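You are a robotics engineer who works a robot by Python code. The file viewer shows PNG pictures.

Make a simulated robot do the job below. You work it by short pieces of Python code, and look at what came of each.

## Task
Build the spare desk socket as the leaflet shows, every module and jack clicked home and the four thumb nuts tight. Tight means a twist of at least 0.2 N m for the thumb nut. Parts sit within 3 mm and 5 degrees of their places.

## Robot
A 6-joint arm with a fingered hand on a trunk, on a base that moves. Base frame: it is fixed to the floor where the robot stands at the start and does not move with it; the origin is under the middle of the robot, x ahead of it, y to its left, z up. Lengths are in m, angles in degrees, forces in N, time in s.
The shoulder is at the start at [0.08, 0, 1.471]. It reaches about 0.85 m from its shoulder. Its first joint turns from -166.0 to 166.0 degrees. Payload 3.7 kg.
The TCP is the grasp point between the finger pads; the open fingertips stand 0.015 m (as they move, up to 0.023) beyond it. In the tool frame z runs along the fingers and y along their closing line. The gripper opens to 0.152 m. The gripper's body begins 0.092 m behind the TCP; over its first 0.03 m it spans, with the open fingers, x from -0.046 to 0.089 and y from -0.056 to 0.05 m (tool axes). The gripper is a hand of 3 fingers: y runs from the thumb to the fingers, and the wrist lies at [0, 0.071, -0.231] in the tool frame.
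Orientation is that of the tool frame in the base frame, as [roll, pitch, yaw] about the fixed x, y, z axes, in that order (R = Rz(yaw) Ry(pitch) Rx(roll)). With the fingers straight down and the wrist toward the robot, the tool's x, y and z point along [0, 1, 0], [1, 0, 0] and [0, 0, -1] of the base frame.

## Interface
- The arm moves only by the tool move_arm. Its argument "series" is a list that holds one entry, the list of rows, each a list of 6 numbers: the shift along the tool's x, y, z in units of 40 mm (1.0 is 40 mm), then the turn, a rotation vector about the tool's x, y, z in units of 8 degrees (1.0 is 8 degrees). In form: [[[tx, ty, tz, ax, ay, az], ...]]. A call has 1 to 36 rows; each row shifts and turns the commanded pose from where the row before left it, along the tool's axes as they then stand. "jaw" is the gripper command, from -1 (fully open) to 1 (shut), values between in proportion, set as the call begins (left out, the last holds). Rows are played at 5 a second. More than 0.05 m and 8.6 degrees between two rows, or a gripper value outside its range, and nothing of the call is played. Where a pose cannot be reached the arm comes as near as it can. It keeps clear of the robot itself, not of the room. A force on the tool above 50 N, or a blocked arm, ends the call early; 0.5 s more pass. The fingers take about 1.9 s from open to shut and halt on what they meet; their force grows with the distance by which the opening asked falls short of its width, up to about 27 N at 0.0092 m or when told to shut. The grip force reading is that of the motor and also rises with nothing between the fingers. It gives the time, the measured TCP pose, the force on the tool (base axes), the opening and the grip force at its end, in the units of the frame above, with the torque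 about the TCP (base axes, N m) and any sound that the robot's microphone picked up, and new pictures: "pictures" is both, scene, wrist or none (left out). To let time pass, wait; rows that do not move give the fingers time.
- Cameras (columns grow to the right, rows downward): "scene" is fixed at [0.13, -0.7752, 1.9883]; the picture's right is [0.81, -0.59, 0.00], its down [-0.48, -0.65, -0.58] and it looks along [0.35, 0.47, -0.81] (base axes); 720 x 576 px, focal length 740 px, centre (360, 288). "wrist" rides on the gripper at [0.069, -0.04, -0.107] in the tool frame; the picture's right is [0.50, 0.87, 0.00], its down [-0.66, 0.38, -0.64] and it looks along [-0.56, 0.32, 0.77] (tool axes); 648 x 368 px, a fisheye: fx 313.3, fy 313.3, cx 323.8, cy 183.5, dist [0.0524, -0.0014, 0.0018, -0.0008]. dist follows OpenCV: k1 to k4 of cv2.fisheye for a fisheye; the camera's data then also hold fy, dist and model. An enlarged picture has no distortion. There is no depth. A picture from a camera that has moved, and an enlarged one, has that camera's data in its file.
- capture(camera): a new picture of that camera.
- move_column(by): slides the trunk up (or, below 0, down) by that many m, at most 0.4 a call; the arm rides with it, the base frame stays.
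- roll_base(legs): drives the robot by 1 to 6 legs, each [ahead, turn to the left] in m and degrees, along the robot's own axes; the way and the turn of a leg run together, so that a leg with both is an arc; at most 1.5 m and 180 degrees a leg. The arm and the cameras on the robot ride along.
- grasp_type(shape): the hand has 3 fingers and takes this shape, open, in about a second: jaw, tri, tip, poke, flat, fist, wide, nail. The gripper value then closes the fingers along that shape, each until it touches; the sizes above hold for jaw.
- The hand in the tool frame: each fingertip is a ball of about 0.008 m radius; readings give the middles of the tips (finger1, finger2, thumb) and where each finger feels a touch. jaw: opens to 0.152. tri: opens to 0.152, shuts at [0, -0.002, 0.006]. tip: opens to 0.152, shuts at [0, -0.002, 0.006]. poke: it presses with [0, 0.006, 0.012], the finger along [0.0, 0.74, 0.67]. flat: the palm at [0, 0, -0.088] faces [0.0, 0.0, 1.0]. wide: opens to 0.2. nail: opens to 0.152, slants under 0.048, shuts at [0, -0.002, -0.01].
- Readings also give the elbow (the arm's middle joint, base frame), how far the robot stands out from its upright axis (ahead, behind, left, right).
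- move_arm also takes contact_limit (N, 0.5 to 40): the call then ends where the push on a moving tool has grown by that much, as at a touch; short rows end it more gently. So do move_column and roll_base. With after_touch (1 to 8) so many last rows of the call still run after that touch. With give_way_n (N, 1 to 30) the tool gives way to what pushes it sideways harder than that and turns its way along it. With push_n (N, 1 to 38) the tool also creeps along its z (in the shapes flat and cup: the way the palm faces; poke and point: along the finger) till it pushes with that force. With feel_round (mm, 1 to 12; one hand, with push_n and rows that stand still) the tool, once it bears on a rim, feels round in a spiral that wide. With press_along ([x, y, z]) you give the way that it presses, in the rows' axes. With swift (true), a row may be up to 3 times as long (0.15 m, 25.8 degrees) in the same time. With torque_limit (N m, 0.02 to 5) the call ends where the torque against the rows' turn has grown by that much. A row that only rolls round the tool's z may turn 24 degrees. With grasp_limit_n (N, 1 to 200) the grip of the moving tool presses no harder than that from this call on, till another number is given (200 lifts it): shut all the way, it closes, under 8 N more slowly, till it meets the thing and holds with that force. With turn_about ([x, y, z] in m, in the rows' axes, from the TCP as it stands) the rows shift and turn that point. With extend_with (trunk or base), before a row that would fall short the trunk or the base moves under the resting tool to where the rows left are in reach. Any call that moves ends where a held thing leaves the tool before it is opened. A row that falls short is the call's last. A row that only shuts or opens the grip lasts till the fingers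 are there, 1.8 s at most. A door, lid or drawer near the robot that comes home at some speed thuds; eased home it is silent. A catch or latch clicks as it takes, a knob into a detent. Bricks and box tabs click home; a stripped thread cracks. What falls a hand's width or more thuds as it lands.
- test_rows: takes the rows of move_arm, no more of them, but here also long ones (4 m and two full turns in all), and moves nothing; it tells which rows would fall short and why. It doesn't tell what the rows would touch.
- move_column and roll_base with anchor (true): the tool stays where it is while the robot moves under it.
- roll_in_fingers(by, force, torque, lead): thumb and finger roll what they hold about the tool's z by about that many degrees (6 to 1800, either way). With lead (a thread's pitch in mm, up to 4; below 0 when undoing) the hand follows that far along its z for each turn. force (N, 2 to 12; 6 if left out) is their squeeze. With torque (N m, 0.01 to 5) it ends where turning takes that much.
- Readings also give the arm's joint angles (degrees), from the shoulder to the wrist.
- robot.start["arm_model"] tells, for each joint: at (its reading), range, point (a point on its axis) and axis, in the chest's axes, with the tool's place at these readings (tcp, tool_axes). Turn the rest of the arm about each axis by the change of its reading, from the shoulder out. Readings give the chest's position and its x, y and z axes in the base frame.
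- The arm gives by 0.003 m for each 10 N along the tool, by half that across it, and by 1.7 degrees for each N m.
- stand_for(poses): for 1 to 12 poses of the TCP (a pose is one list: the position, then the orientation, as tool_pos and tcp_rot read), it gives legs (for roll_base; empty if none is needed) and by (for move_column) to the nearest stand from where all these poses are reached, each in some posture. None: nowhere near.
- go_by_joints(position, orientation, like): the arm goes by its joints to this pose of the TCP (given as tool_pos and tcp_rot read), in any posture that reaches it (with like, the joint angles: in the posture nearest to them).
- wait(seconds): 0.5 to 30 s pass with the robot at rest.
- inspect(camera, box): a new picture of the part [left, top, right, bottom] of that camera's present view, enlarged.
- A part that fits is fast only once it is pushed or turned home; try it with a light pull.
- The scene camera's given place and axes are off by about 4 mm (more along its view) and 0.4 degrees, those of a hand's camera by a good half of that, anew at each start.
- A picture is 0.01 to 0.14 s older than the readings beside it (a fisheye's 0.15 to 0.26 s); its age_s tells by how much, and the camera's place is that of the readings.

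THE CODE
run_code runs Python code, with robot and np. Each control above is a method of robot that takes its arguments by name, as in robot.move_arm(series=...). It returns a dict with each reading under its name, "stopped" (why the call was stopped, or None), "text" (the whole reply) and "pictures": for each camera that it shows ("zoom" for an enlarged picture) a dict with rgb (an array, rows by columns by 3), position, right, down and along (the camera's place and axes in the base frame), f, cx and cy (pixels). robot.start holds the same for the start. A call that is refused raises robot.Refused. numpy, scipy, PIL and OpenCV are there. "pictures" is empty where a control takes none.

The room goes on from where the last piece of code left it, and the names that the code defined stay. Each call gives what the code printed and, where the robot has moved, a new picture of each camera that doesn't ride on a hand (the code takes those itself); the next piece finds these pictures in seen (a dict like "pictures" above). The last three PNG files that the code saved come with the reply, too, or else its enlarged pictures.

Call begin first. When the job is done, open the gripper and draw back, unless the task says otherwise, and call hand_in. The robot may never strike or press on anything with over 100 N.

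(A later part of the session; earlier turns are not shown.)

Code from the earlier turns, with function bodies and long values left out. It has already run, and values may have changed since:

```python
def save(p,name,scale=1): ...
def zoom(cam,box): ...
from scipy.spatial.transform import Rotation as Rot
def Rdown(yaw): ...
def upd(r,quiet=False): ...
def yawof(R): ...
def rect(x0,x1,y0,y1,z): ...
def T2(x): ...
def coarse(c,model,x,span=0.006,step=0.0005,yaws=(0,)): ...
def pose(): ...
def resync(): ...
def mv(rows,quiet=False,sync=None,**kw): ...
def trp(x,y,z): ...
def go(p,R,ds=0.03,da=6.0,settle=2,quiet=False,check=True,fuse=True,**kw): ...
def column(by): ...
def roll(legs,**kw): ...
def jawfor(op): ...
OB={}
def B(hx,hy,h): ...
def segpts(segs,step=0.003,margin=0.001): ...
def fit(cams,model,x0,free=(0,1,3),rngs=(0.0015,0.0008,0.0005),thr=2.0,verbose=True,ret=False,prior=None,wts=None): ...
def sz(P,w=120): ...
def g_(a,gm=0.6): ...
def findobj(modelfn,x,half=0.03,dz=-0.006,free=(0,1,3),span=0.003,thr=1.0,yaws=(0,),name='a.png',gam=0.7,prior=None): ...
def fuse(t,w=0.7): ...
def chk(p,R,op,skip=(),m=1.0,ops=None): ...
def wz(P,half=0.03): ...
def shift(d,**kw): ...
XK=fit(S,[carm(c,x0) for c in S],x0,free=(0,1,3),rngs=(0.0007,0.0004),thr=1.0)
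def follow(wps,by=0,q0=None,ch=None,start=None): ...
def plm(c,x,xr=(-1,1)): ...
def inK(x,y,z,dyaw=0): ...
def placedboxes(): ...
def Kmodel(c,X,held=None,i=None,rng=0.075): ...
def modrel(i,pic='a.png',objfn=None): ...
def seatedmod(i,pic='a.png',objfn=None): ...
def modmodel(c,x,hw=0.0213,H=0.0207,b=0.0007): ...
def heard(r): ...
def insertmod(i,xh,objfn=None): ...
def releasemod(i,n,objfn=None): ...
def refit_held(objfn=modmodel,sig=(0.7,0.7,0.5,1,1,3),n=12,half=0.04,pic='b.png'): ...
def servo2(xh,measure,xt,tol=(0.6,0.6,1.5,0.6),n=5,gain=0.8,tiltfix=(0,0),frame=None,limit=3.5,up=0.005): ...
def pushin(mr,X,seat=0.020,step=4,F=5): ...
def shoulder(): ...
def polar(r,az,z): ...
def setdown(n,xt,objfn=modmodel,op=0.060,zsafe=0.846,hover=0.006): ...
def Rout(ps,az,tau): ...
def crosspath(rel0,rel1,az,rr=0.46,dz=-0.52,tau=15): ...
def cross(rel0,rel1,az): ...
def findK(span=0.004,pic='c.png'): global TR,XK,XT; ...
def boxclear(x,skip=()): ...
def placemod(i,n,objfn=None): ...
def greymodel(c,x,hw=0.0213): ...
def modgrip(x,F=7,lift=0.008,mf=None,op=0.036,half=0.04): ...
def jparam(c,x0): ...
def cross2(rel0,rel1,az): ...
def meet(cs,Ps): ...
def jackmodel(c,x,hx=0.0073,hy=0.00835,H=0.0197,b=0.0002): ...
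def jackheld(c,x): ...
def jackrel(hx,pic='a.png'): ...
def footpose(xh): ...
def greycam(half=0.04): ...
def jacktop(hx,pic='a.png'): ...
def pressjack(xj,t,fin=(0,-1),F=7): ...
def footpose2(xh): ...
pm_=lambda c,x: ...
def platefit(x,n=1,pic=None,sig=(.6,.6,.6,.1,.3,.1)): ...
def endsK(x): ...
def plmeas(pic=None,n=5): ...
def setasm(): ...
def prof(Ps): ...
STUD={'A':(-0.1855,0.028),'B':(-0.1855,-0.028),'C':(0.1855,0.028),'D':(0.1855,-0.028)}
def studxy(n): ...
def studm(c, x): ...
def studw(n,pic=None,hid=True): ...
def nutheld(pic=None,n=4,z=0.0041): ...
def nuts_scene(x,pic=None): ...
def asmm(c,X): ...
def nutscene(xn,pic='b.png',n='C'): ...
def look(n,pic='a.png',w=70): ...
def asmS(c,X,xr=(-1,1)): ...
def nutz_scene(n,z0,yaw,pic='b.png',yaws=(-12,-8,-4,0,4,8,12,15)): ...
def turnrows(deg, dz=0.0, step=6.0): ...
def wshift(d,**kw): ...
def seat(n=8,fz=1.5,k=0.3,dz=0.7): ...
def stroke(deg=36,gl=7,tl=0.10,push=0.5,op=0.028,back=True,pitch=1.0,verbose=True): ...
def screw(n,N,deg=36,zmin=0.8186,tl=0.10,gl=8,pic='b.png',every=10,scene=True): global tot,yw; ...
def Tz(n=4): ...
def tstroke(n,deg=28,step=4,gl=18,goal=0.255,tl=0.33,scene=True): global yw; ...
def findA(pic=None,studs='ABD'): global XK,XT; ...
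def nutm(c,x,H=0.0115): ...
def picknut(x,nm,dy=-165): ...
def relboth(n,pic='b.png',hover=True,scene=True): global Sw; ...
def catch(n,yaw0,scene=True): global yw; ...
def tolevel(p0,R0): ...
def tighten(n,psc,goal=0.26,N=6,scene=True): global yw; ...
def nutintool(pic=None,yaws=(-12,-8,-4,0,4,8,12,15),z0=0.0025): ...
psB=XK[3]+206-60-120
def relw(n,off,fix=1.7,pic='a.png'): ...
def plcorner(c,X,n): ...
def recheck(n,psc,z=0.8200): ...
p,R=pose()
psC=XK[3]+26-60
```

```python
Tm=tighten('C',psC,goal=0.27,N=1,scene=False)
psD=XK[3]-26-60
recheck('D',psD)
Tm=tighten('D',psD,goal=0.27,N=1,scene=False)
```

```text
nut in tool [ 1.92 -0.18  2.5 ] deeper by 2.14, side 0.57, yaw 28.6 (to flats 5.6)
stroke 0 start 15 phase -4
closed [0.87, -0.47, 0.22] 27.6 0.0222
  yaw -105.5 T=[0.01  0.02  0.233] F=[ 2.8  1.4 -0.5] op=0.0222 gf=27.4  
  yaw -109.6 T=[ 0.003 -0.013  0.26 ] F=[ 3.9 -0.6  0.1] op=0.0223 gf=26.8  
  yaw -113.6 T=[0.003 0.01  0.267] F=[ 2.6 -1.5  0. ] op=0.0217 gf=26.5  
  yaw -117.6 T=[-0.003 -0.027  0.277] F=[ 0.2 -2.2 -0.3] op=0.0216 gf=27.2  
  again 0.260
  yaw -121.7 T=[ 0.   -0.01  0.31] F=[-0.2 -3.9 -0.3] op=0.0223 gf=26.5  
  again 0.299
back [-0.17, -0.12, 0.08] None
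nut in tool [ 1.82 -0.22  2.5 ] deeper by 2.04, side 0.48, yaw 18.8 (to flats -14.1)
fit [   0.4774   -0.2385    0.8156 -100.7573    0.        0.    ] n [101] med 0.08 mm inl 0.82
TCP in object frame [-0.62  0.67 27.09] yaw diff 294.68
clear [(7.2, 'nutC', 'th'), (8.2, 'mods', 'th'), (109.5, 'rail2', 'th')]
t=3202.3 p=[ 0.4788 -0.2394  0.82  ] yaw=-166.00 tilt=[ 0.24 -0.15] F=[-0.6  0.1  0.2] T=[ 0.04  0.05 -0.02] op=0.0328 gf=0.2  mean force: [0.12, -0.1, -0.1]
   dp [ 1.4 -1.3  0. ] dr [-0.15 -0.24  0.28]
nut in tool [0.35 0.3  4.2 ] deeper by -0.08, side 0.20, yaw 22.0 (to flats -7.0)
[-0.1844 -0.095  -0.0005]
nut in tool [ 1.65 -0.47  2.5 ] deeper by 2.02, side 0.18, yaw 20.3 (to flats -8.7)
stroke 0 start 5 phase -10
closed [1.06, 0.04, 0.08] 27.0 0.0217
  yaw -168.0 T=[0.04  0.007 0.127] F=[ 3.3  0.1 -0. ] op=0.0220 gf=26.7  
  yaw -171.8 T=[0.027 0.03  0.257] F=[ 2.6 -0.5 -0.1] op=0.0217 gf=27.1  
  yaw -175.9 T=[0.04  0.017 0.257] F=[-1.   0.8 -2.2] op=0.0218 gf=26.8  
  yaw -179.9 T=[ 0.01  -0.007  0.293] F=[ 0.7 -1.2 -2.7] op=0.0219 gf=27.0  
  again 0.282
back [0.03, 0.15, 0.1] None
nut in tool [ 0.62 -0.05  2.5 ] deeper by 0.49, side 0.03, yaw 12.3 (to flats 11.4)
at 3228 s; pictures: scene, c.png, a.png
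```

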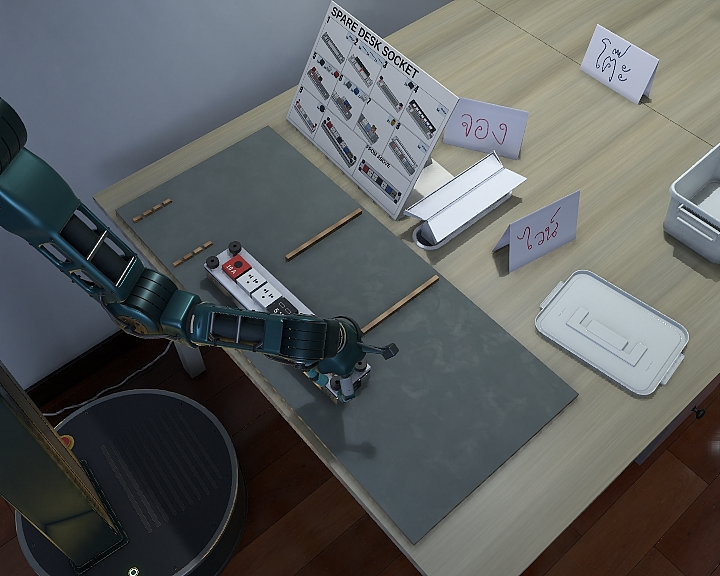

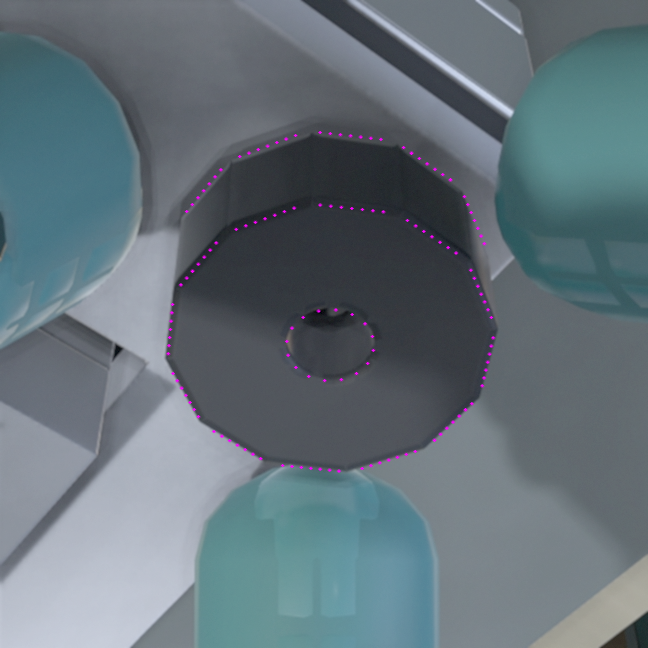

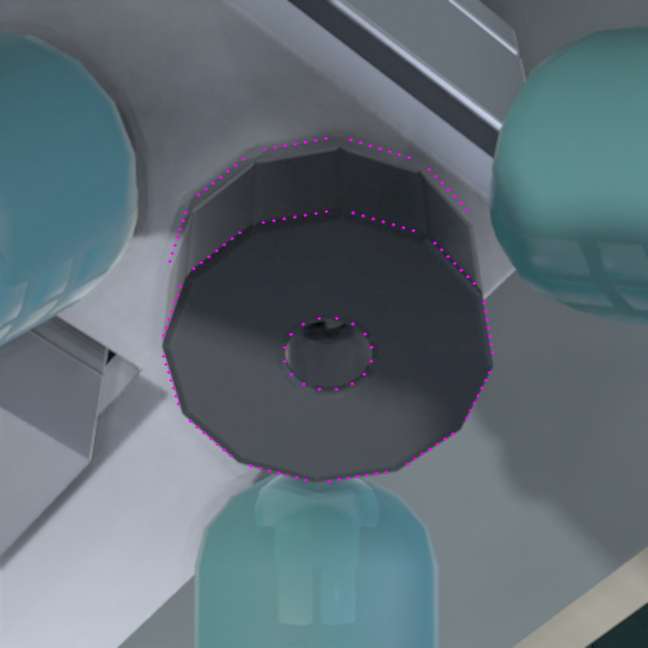

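```python
p,R=pose();go(np.r_[p[:2],0.885],R,ds=0.006,settle=1,contact_limit=3,quiet=True)
r=go(polar(0.56,-55,0.90),Rdown(150),ds=0.02,settle=2,jaw=jawfor(0.10))
c=wz(inK(0.17,0,0.012)[:3],0.06);save(g_(c['rgb'],0.7)[::-1,::-1].copy(),'c.png',1.5)
findA(None,studs='')
S=[sz(trp(-0.12,0,0.04)),sz(trp(0.14,0,0.04))]
save(np.hstack([g_(c['rgb'],0.75) for c in S]),'b.png')
a=zoom('scene',[285,0,465,144]);b=zoom('scene',[310,100,460,220])
save(np.hstack([a['rgb'],b['rgb']]),'a.png')
```

```text
t=3232.9 p=[ 0.4731 -0.3734  0.9001] yaw=150.00 tilt=[ 0.04 -0.14] F=[-0.3  0.3  0.3] T=[ 0.01 -0.01 -0.01] op=0.0986 gf=0.0  mean force: [0.03, -0.02, -0.06]
   dp [-0.7 -2.7  0.1] dr [-0.14 -0.04  0.  ]
fit [  0.4851  -0.0511   0.8023 -83.5536   0.       0.    ] n [803, 365] med 0.07 mm inl 0.76
plate ends moved [[-0.02, 0.2], [-0.03, -1.54]]
at 3233 s; pictures: scene, c.png, b.png, a.png
```

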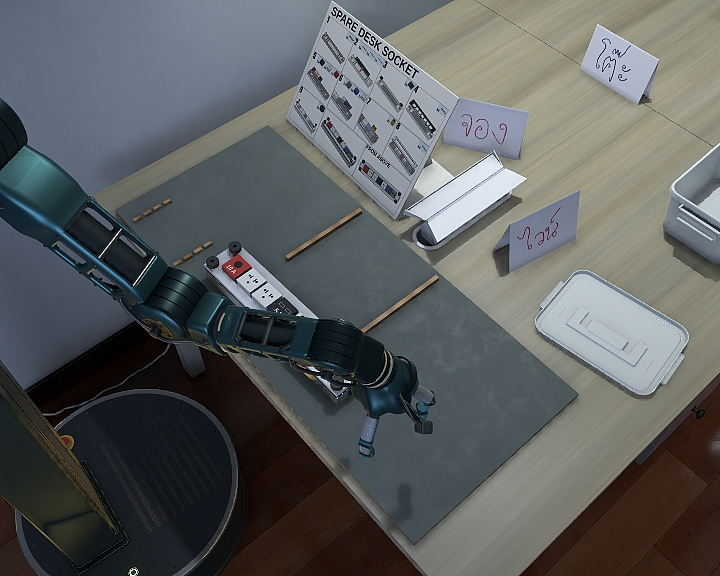

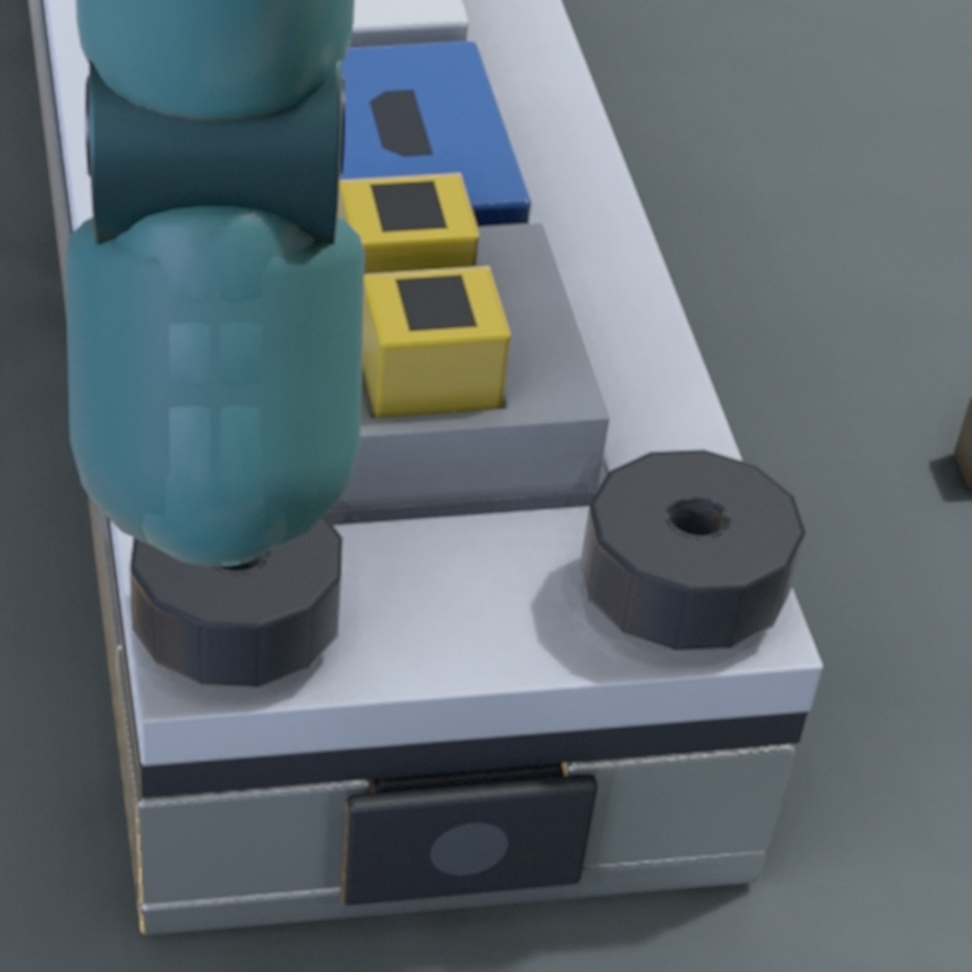

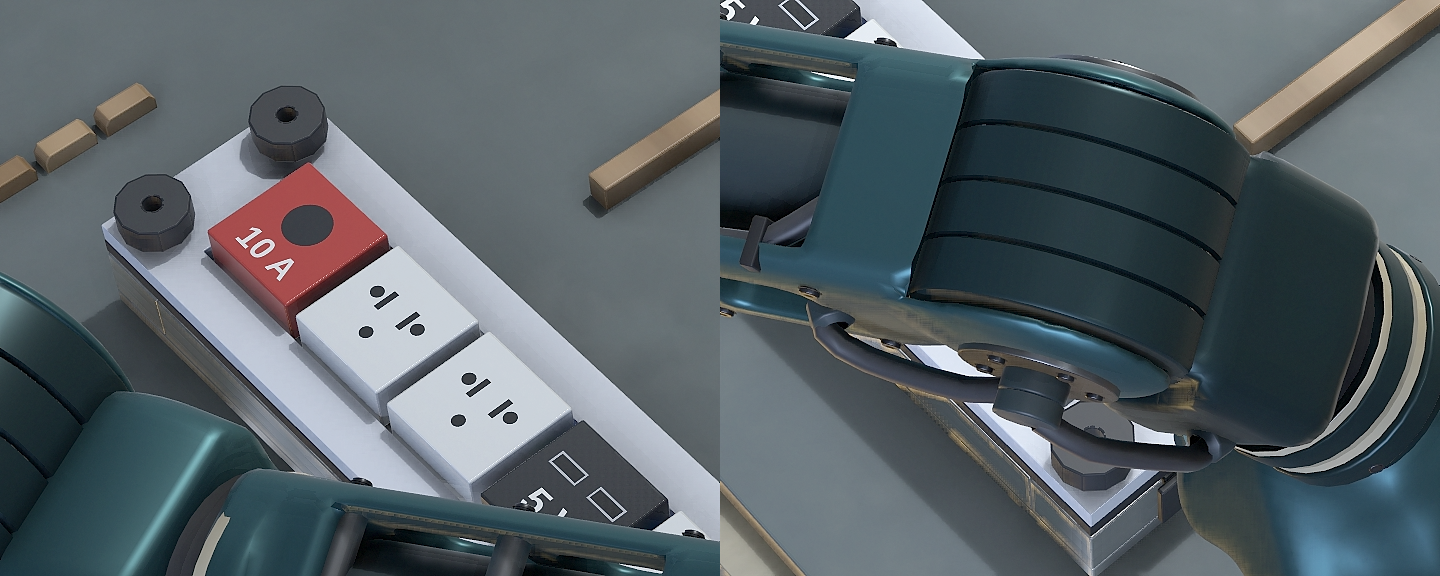

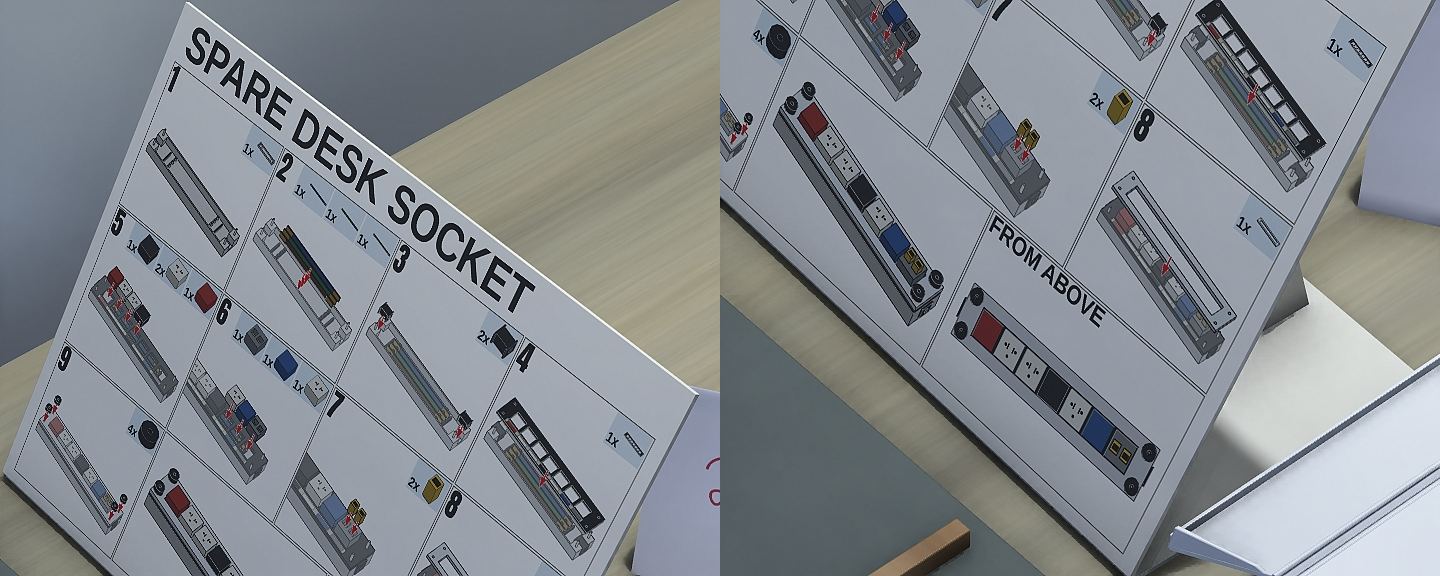

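```python
r=column(0.10)
p,R=pose();P=polar(0.50,-88,p[2]);print(follow([(P,yawof(R)-30)]))
r=go(P,Rdown(yawof(R)-30),ds=0.02,settle=2,jaw=-0.6)
r=upd(robot.wait(seconds=3))
findA(None,studs='')
S=[sz(trp(-0.12,0,0.04)),sz(trp(0.14,0,0.04))]
X=inK(0,-0.0005,0.008)
for i in range(7):
    c=S[0] if i<4 else S[1];x=inK((i-3)*0.048,0,0.0198)
    m=segpts(rect(-0.0209,0.0209,-0.0209,0.0209,0),0.001,0.002)
    x2=fit([c],m,x,free=(0,1,3),rngs=(0.001,0.0006,0.0004),thr=1.0,verbose=False)
    print('module',i,'apparent offset',np.round(T2(XK)[1].T@(x2[:3]-x[:3])*1000,1)[:2],'yaw %.1f'%(x2[3]-x[3]))
c=sz(inK(0.144,0,0.025)[:3],60)
for s in (-1,1):
    x=inK(0.144+s*0.0105,0,0.031);m=jackmodel(c,x);x2=coarse(c,m,x,0.002,0.0002);x2=fit([c],m,x2,free=(0,1),rngs=(0.0006,0.0004),thr=1.0,verbose=False)
    print('jack',s,np.round(T2(XK)[1].T@(x2[:3]-inK(0.144,0,0.031)[:3])*1000,1))
save(np.hstack([g_(c_['rgb'],0.75) for c_ in S]),'b.png');save(g_(c['rgb'],0.75),'a.png')
```

```text
t=3234.7 p=[ 0.4742 -0.3725  0.9994] yaw=150.00 tilt=[ 0.12 -0.19] F=[ 0.   0.  -0.6] T=[ 0.    0.02 -0.02] op=0.0986 gf=0.1  
[(0.0, [92, 28, 89, 20, -82, 151])]
t=3238.3 p=[ 0.1691 -0.4142  1.0015] yaw=120.00 tilt=[0.31 0.06] F=[1.  0.  0.9] T=[ 0.   -0.01  0.01] op=0.1176 gf=0.0  mean force: [-0.18, -0.1, 0.08]
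   dp [-0.7 -2.1  2.1] dr [ 0.06 -0.31 -0.  ]
t=3241.3 p=[ 0.1696 -0.4142  1.0013] yaw=120.00 tilt=[0.17 0.1 ] F=[-0.4  0.3 -1. ] T=[-0.03 -0.01 -0.03] op=0.1176 gf=0.0  mean force: [-0.07, 0.04, -0.03]
fit [  0.4851  -0.0511   0.8023 -83.5556   0.       0.    ] n [836, 769] med 0.06 mm inl 0.81
plate ends moved [[0.0, 0.0], [0.0, -0.01]]
module 0 apparent offset [ 0.1 -0.5] yaw 0.3
module 1 apparent offset [-0.  -0.5] yaw -0.1
module 2 apparent offset [-0.1 -0.5] yaw 0.1
module 3 apparent offset [-0.  -0.4] yaw 0.2
module 4 apparent offset [-0.4 -0.6] yaw -0.3
module 5 apparent offset [-0.3 -0.4] yaw 0.1
module 6 apparent offset [-0.3  0.2] yaw 0.1
jack -1 [-11.2  -0.4   0. ]
jack 1 [ 9.7 -0.4  0. ]
at 3241 s; pictures: scene, b.png, a.png
```

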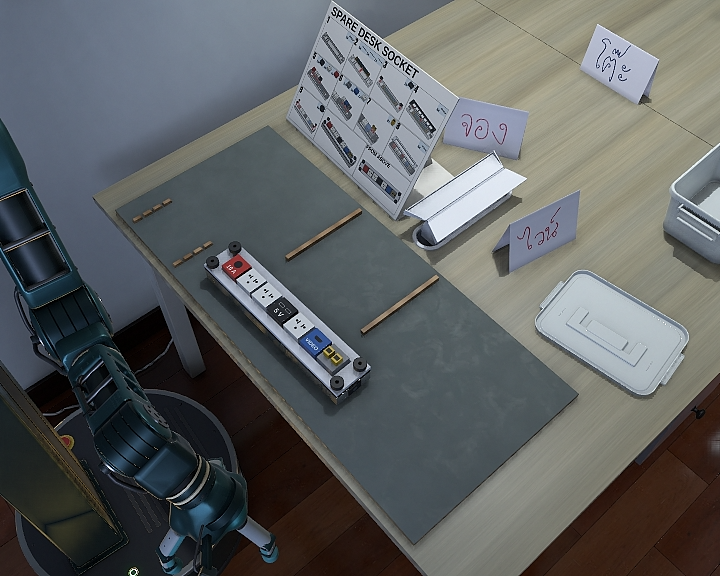

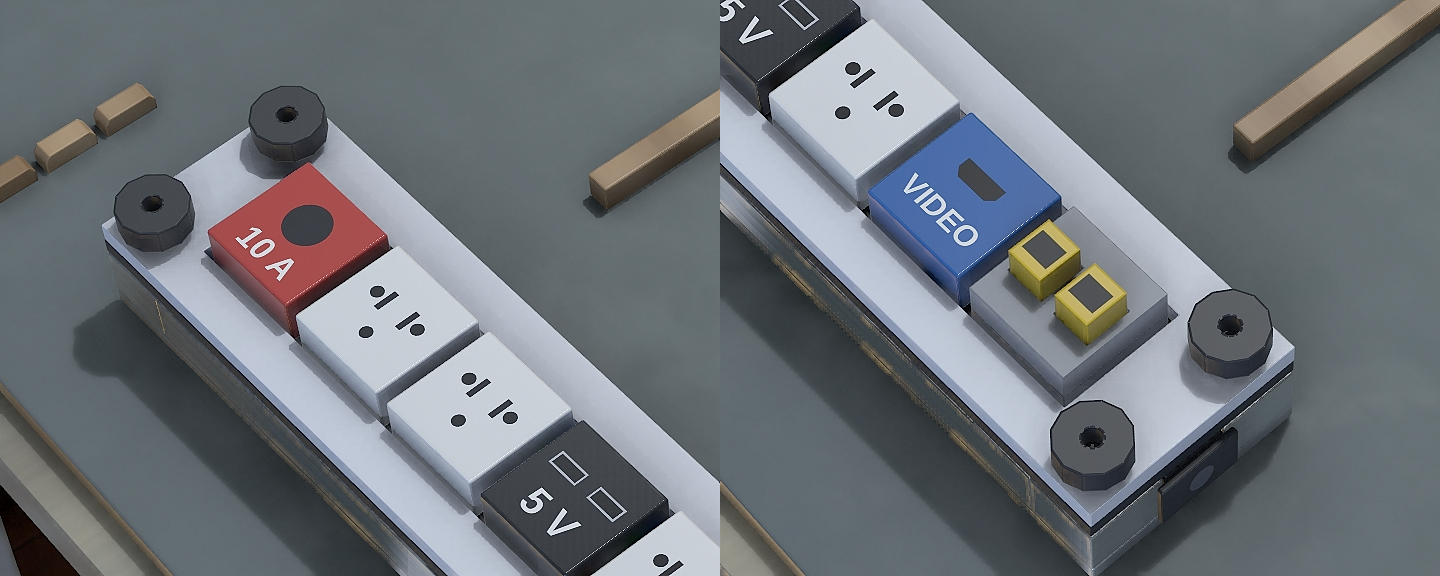

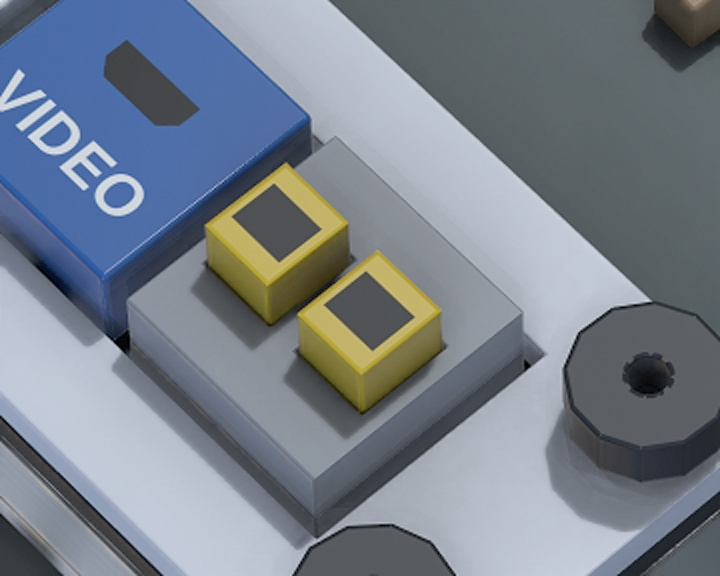

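Request:
hand_in()

```text
Handed in.
```

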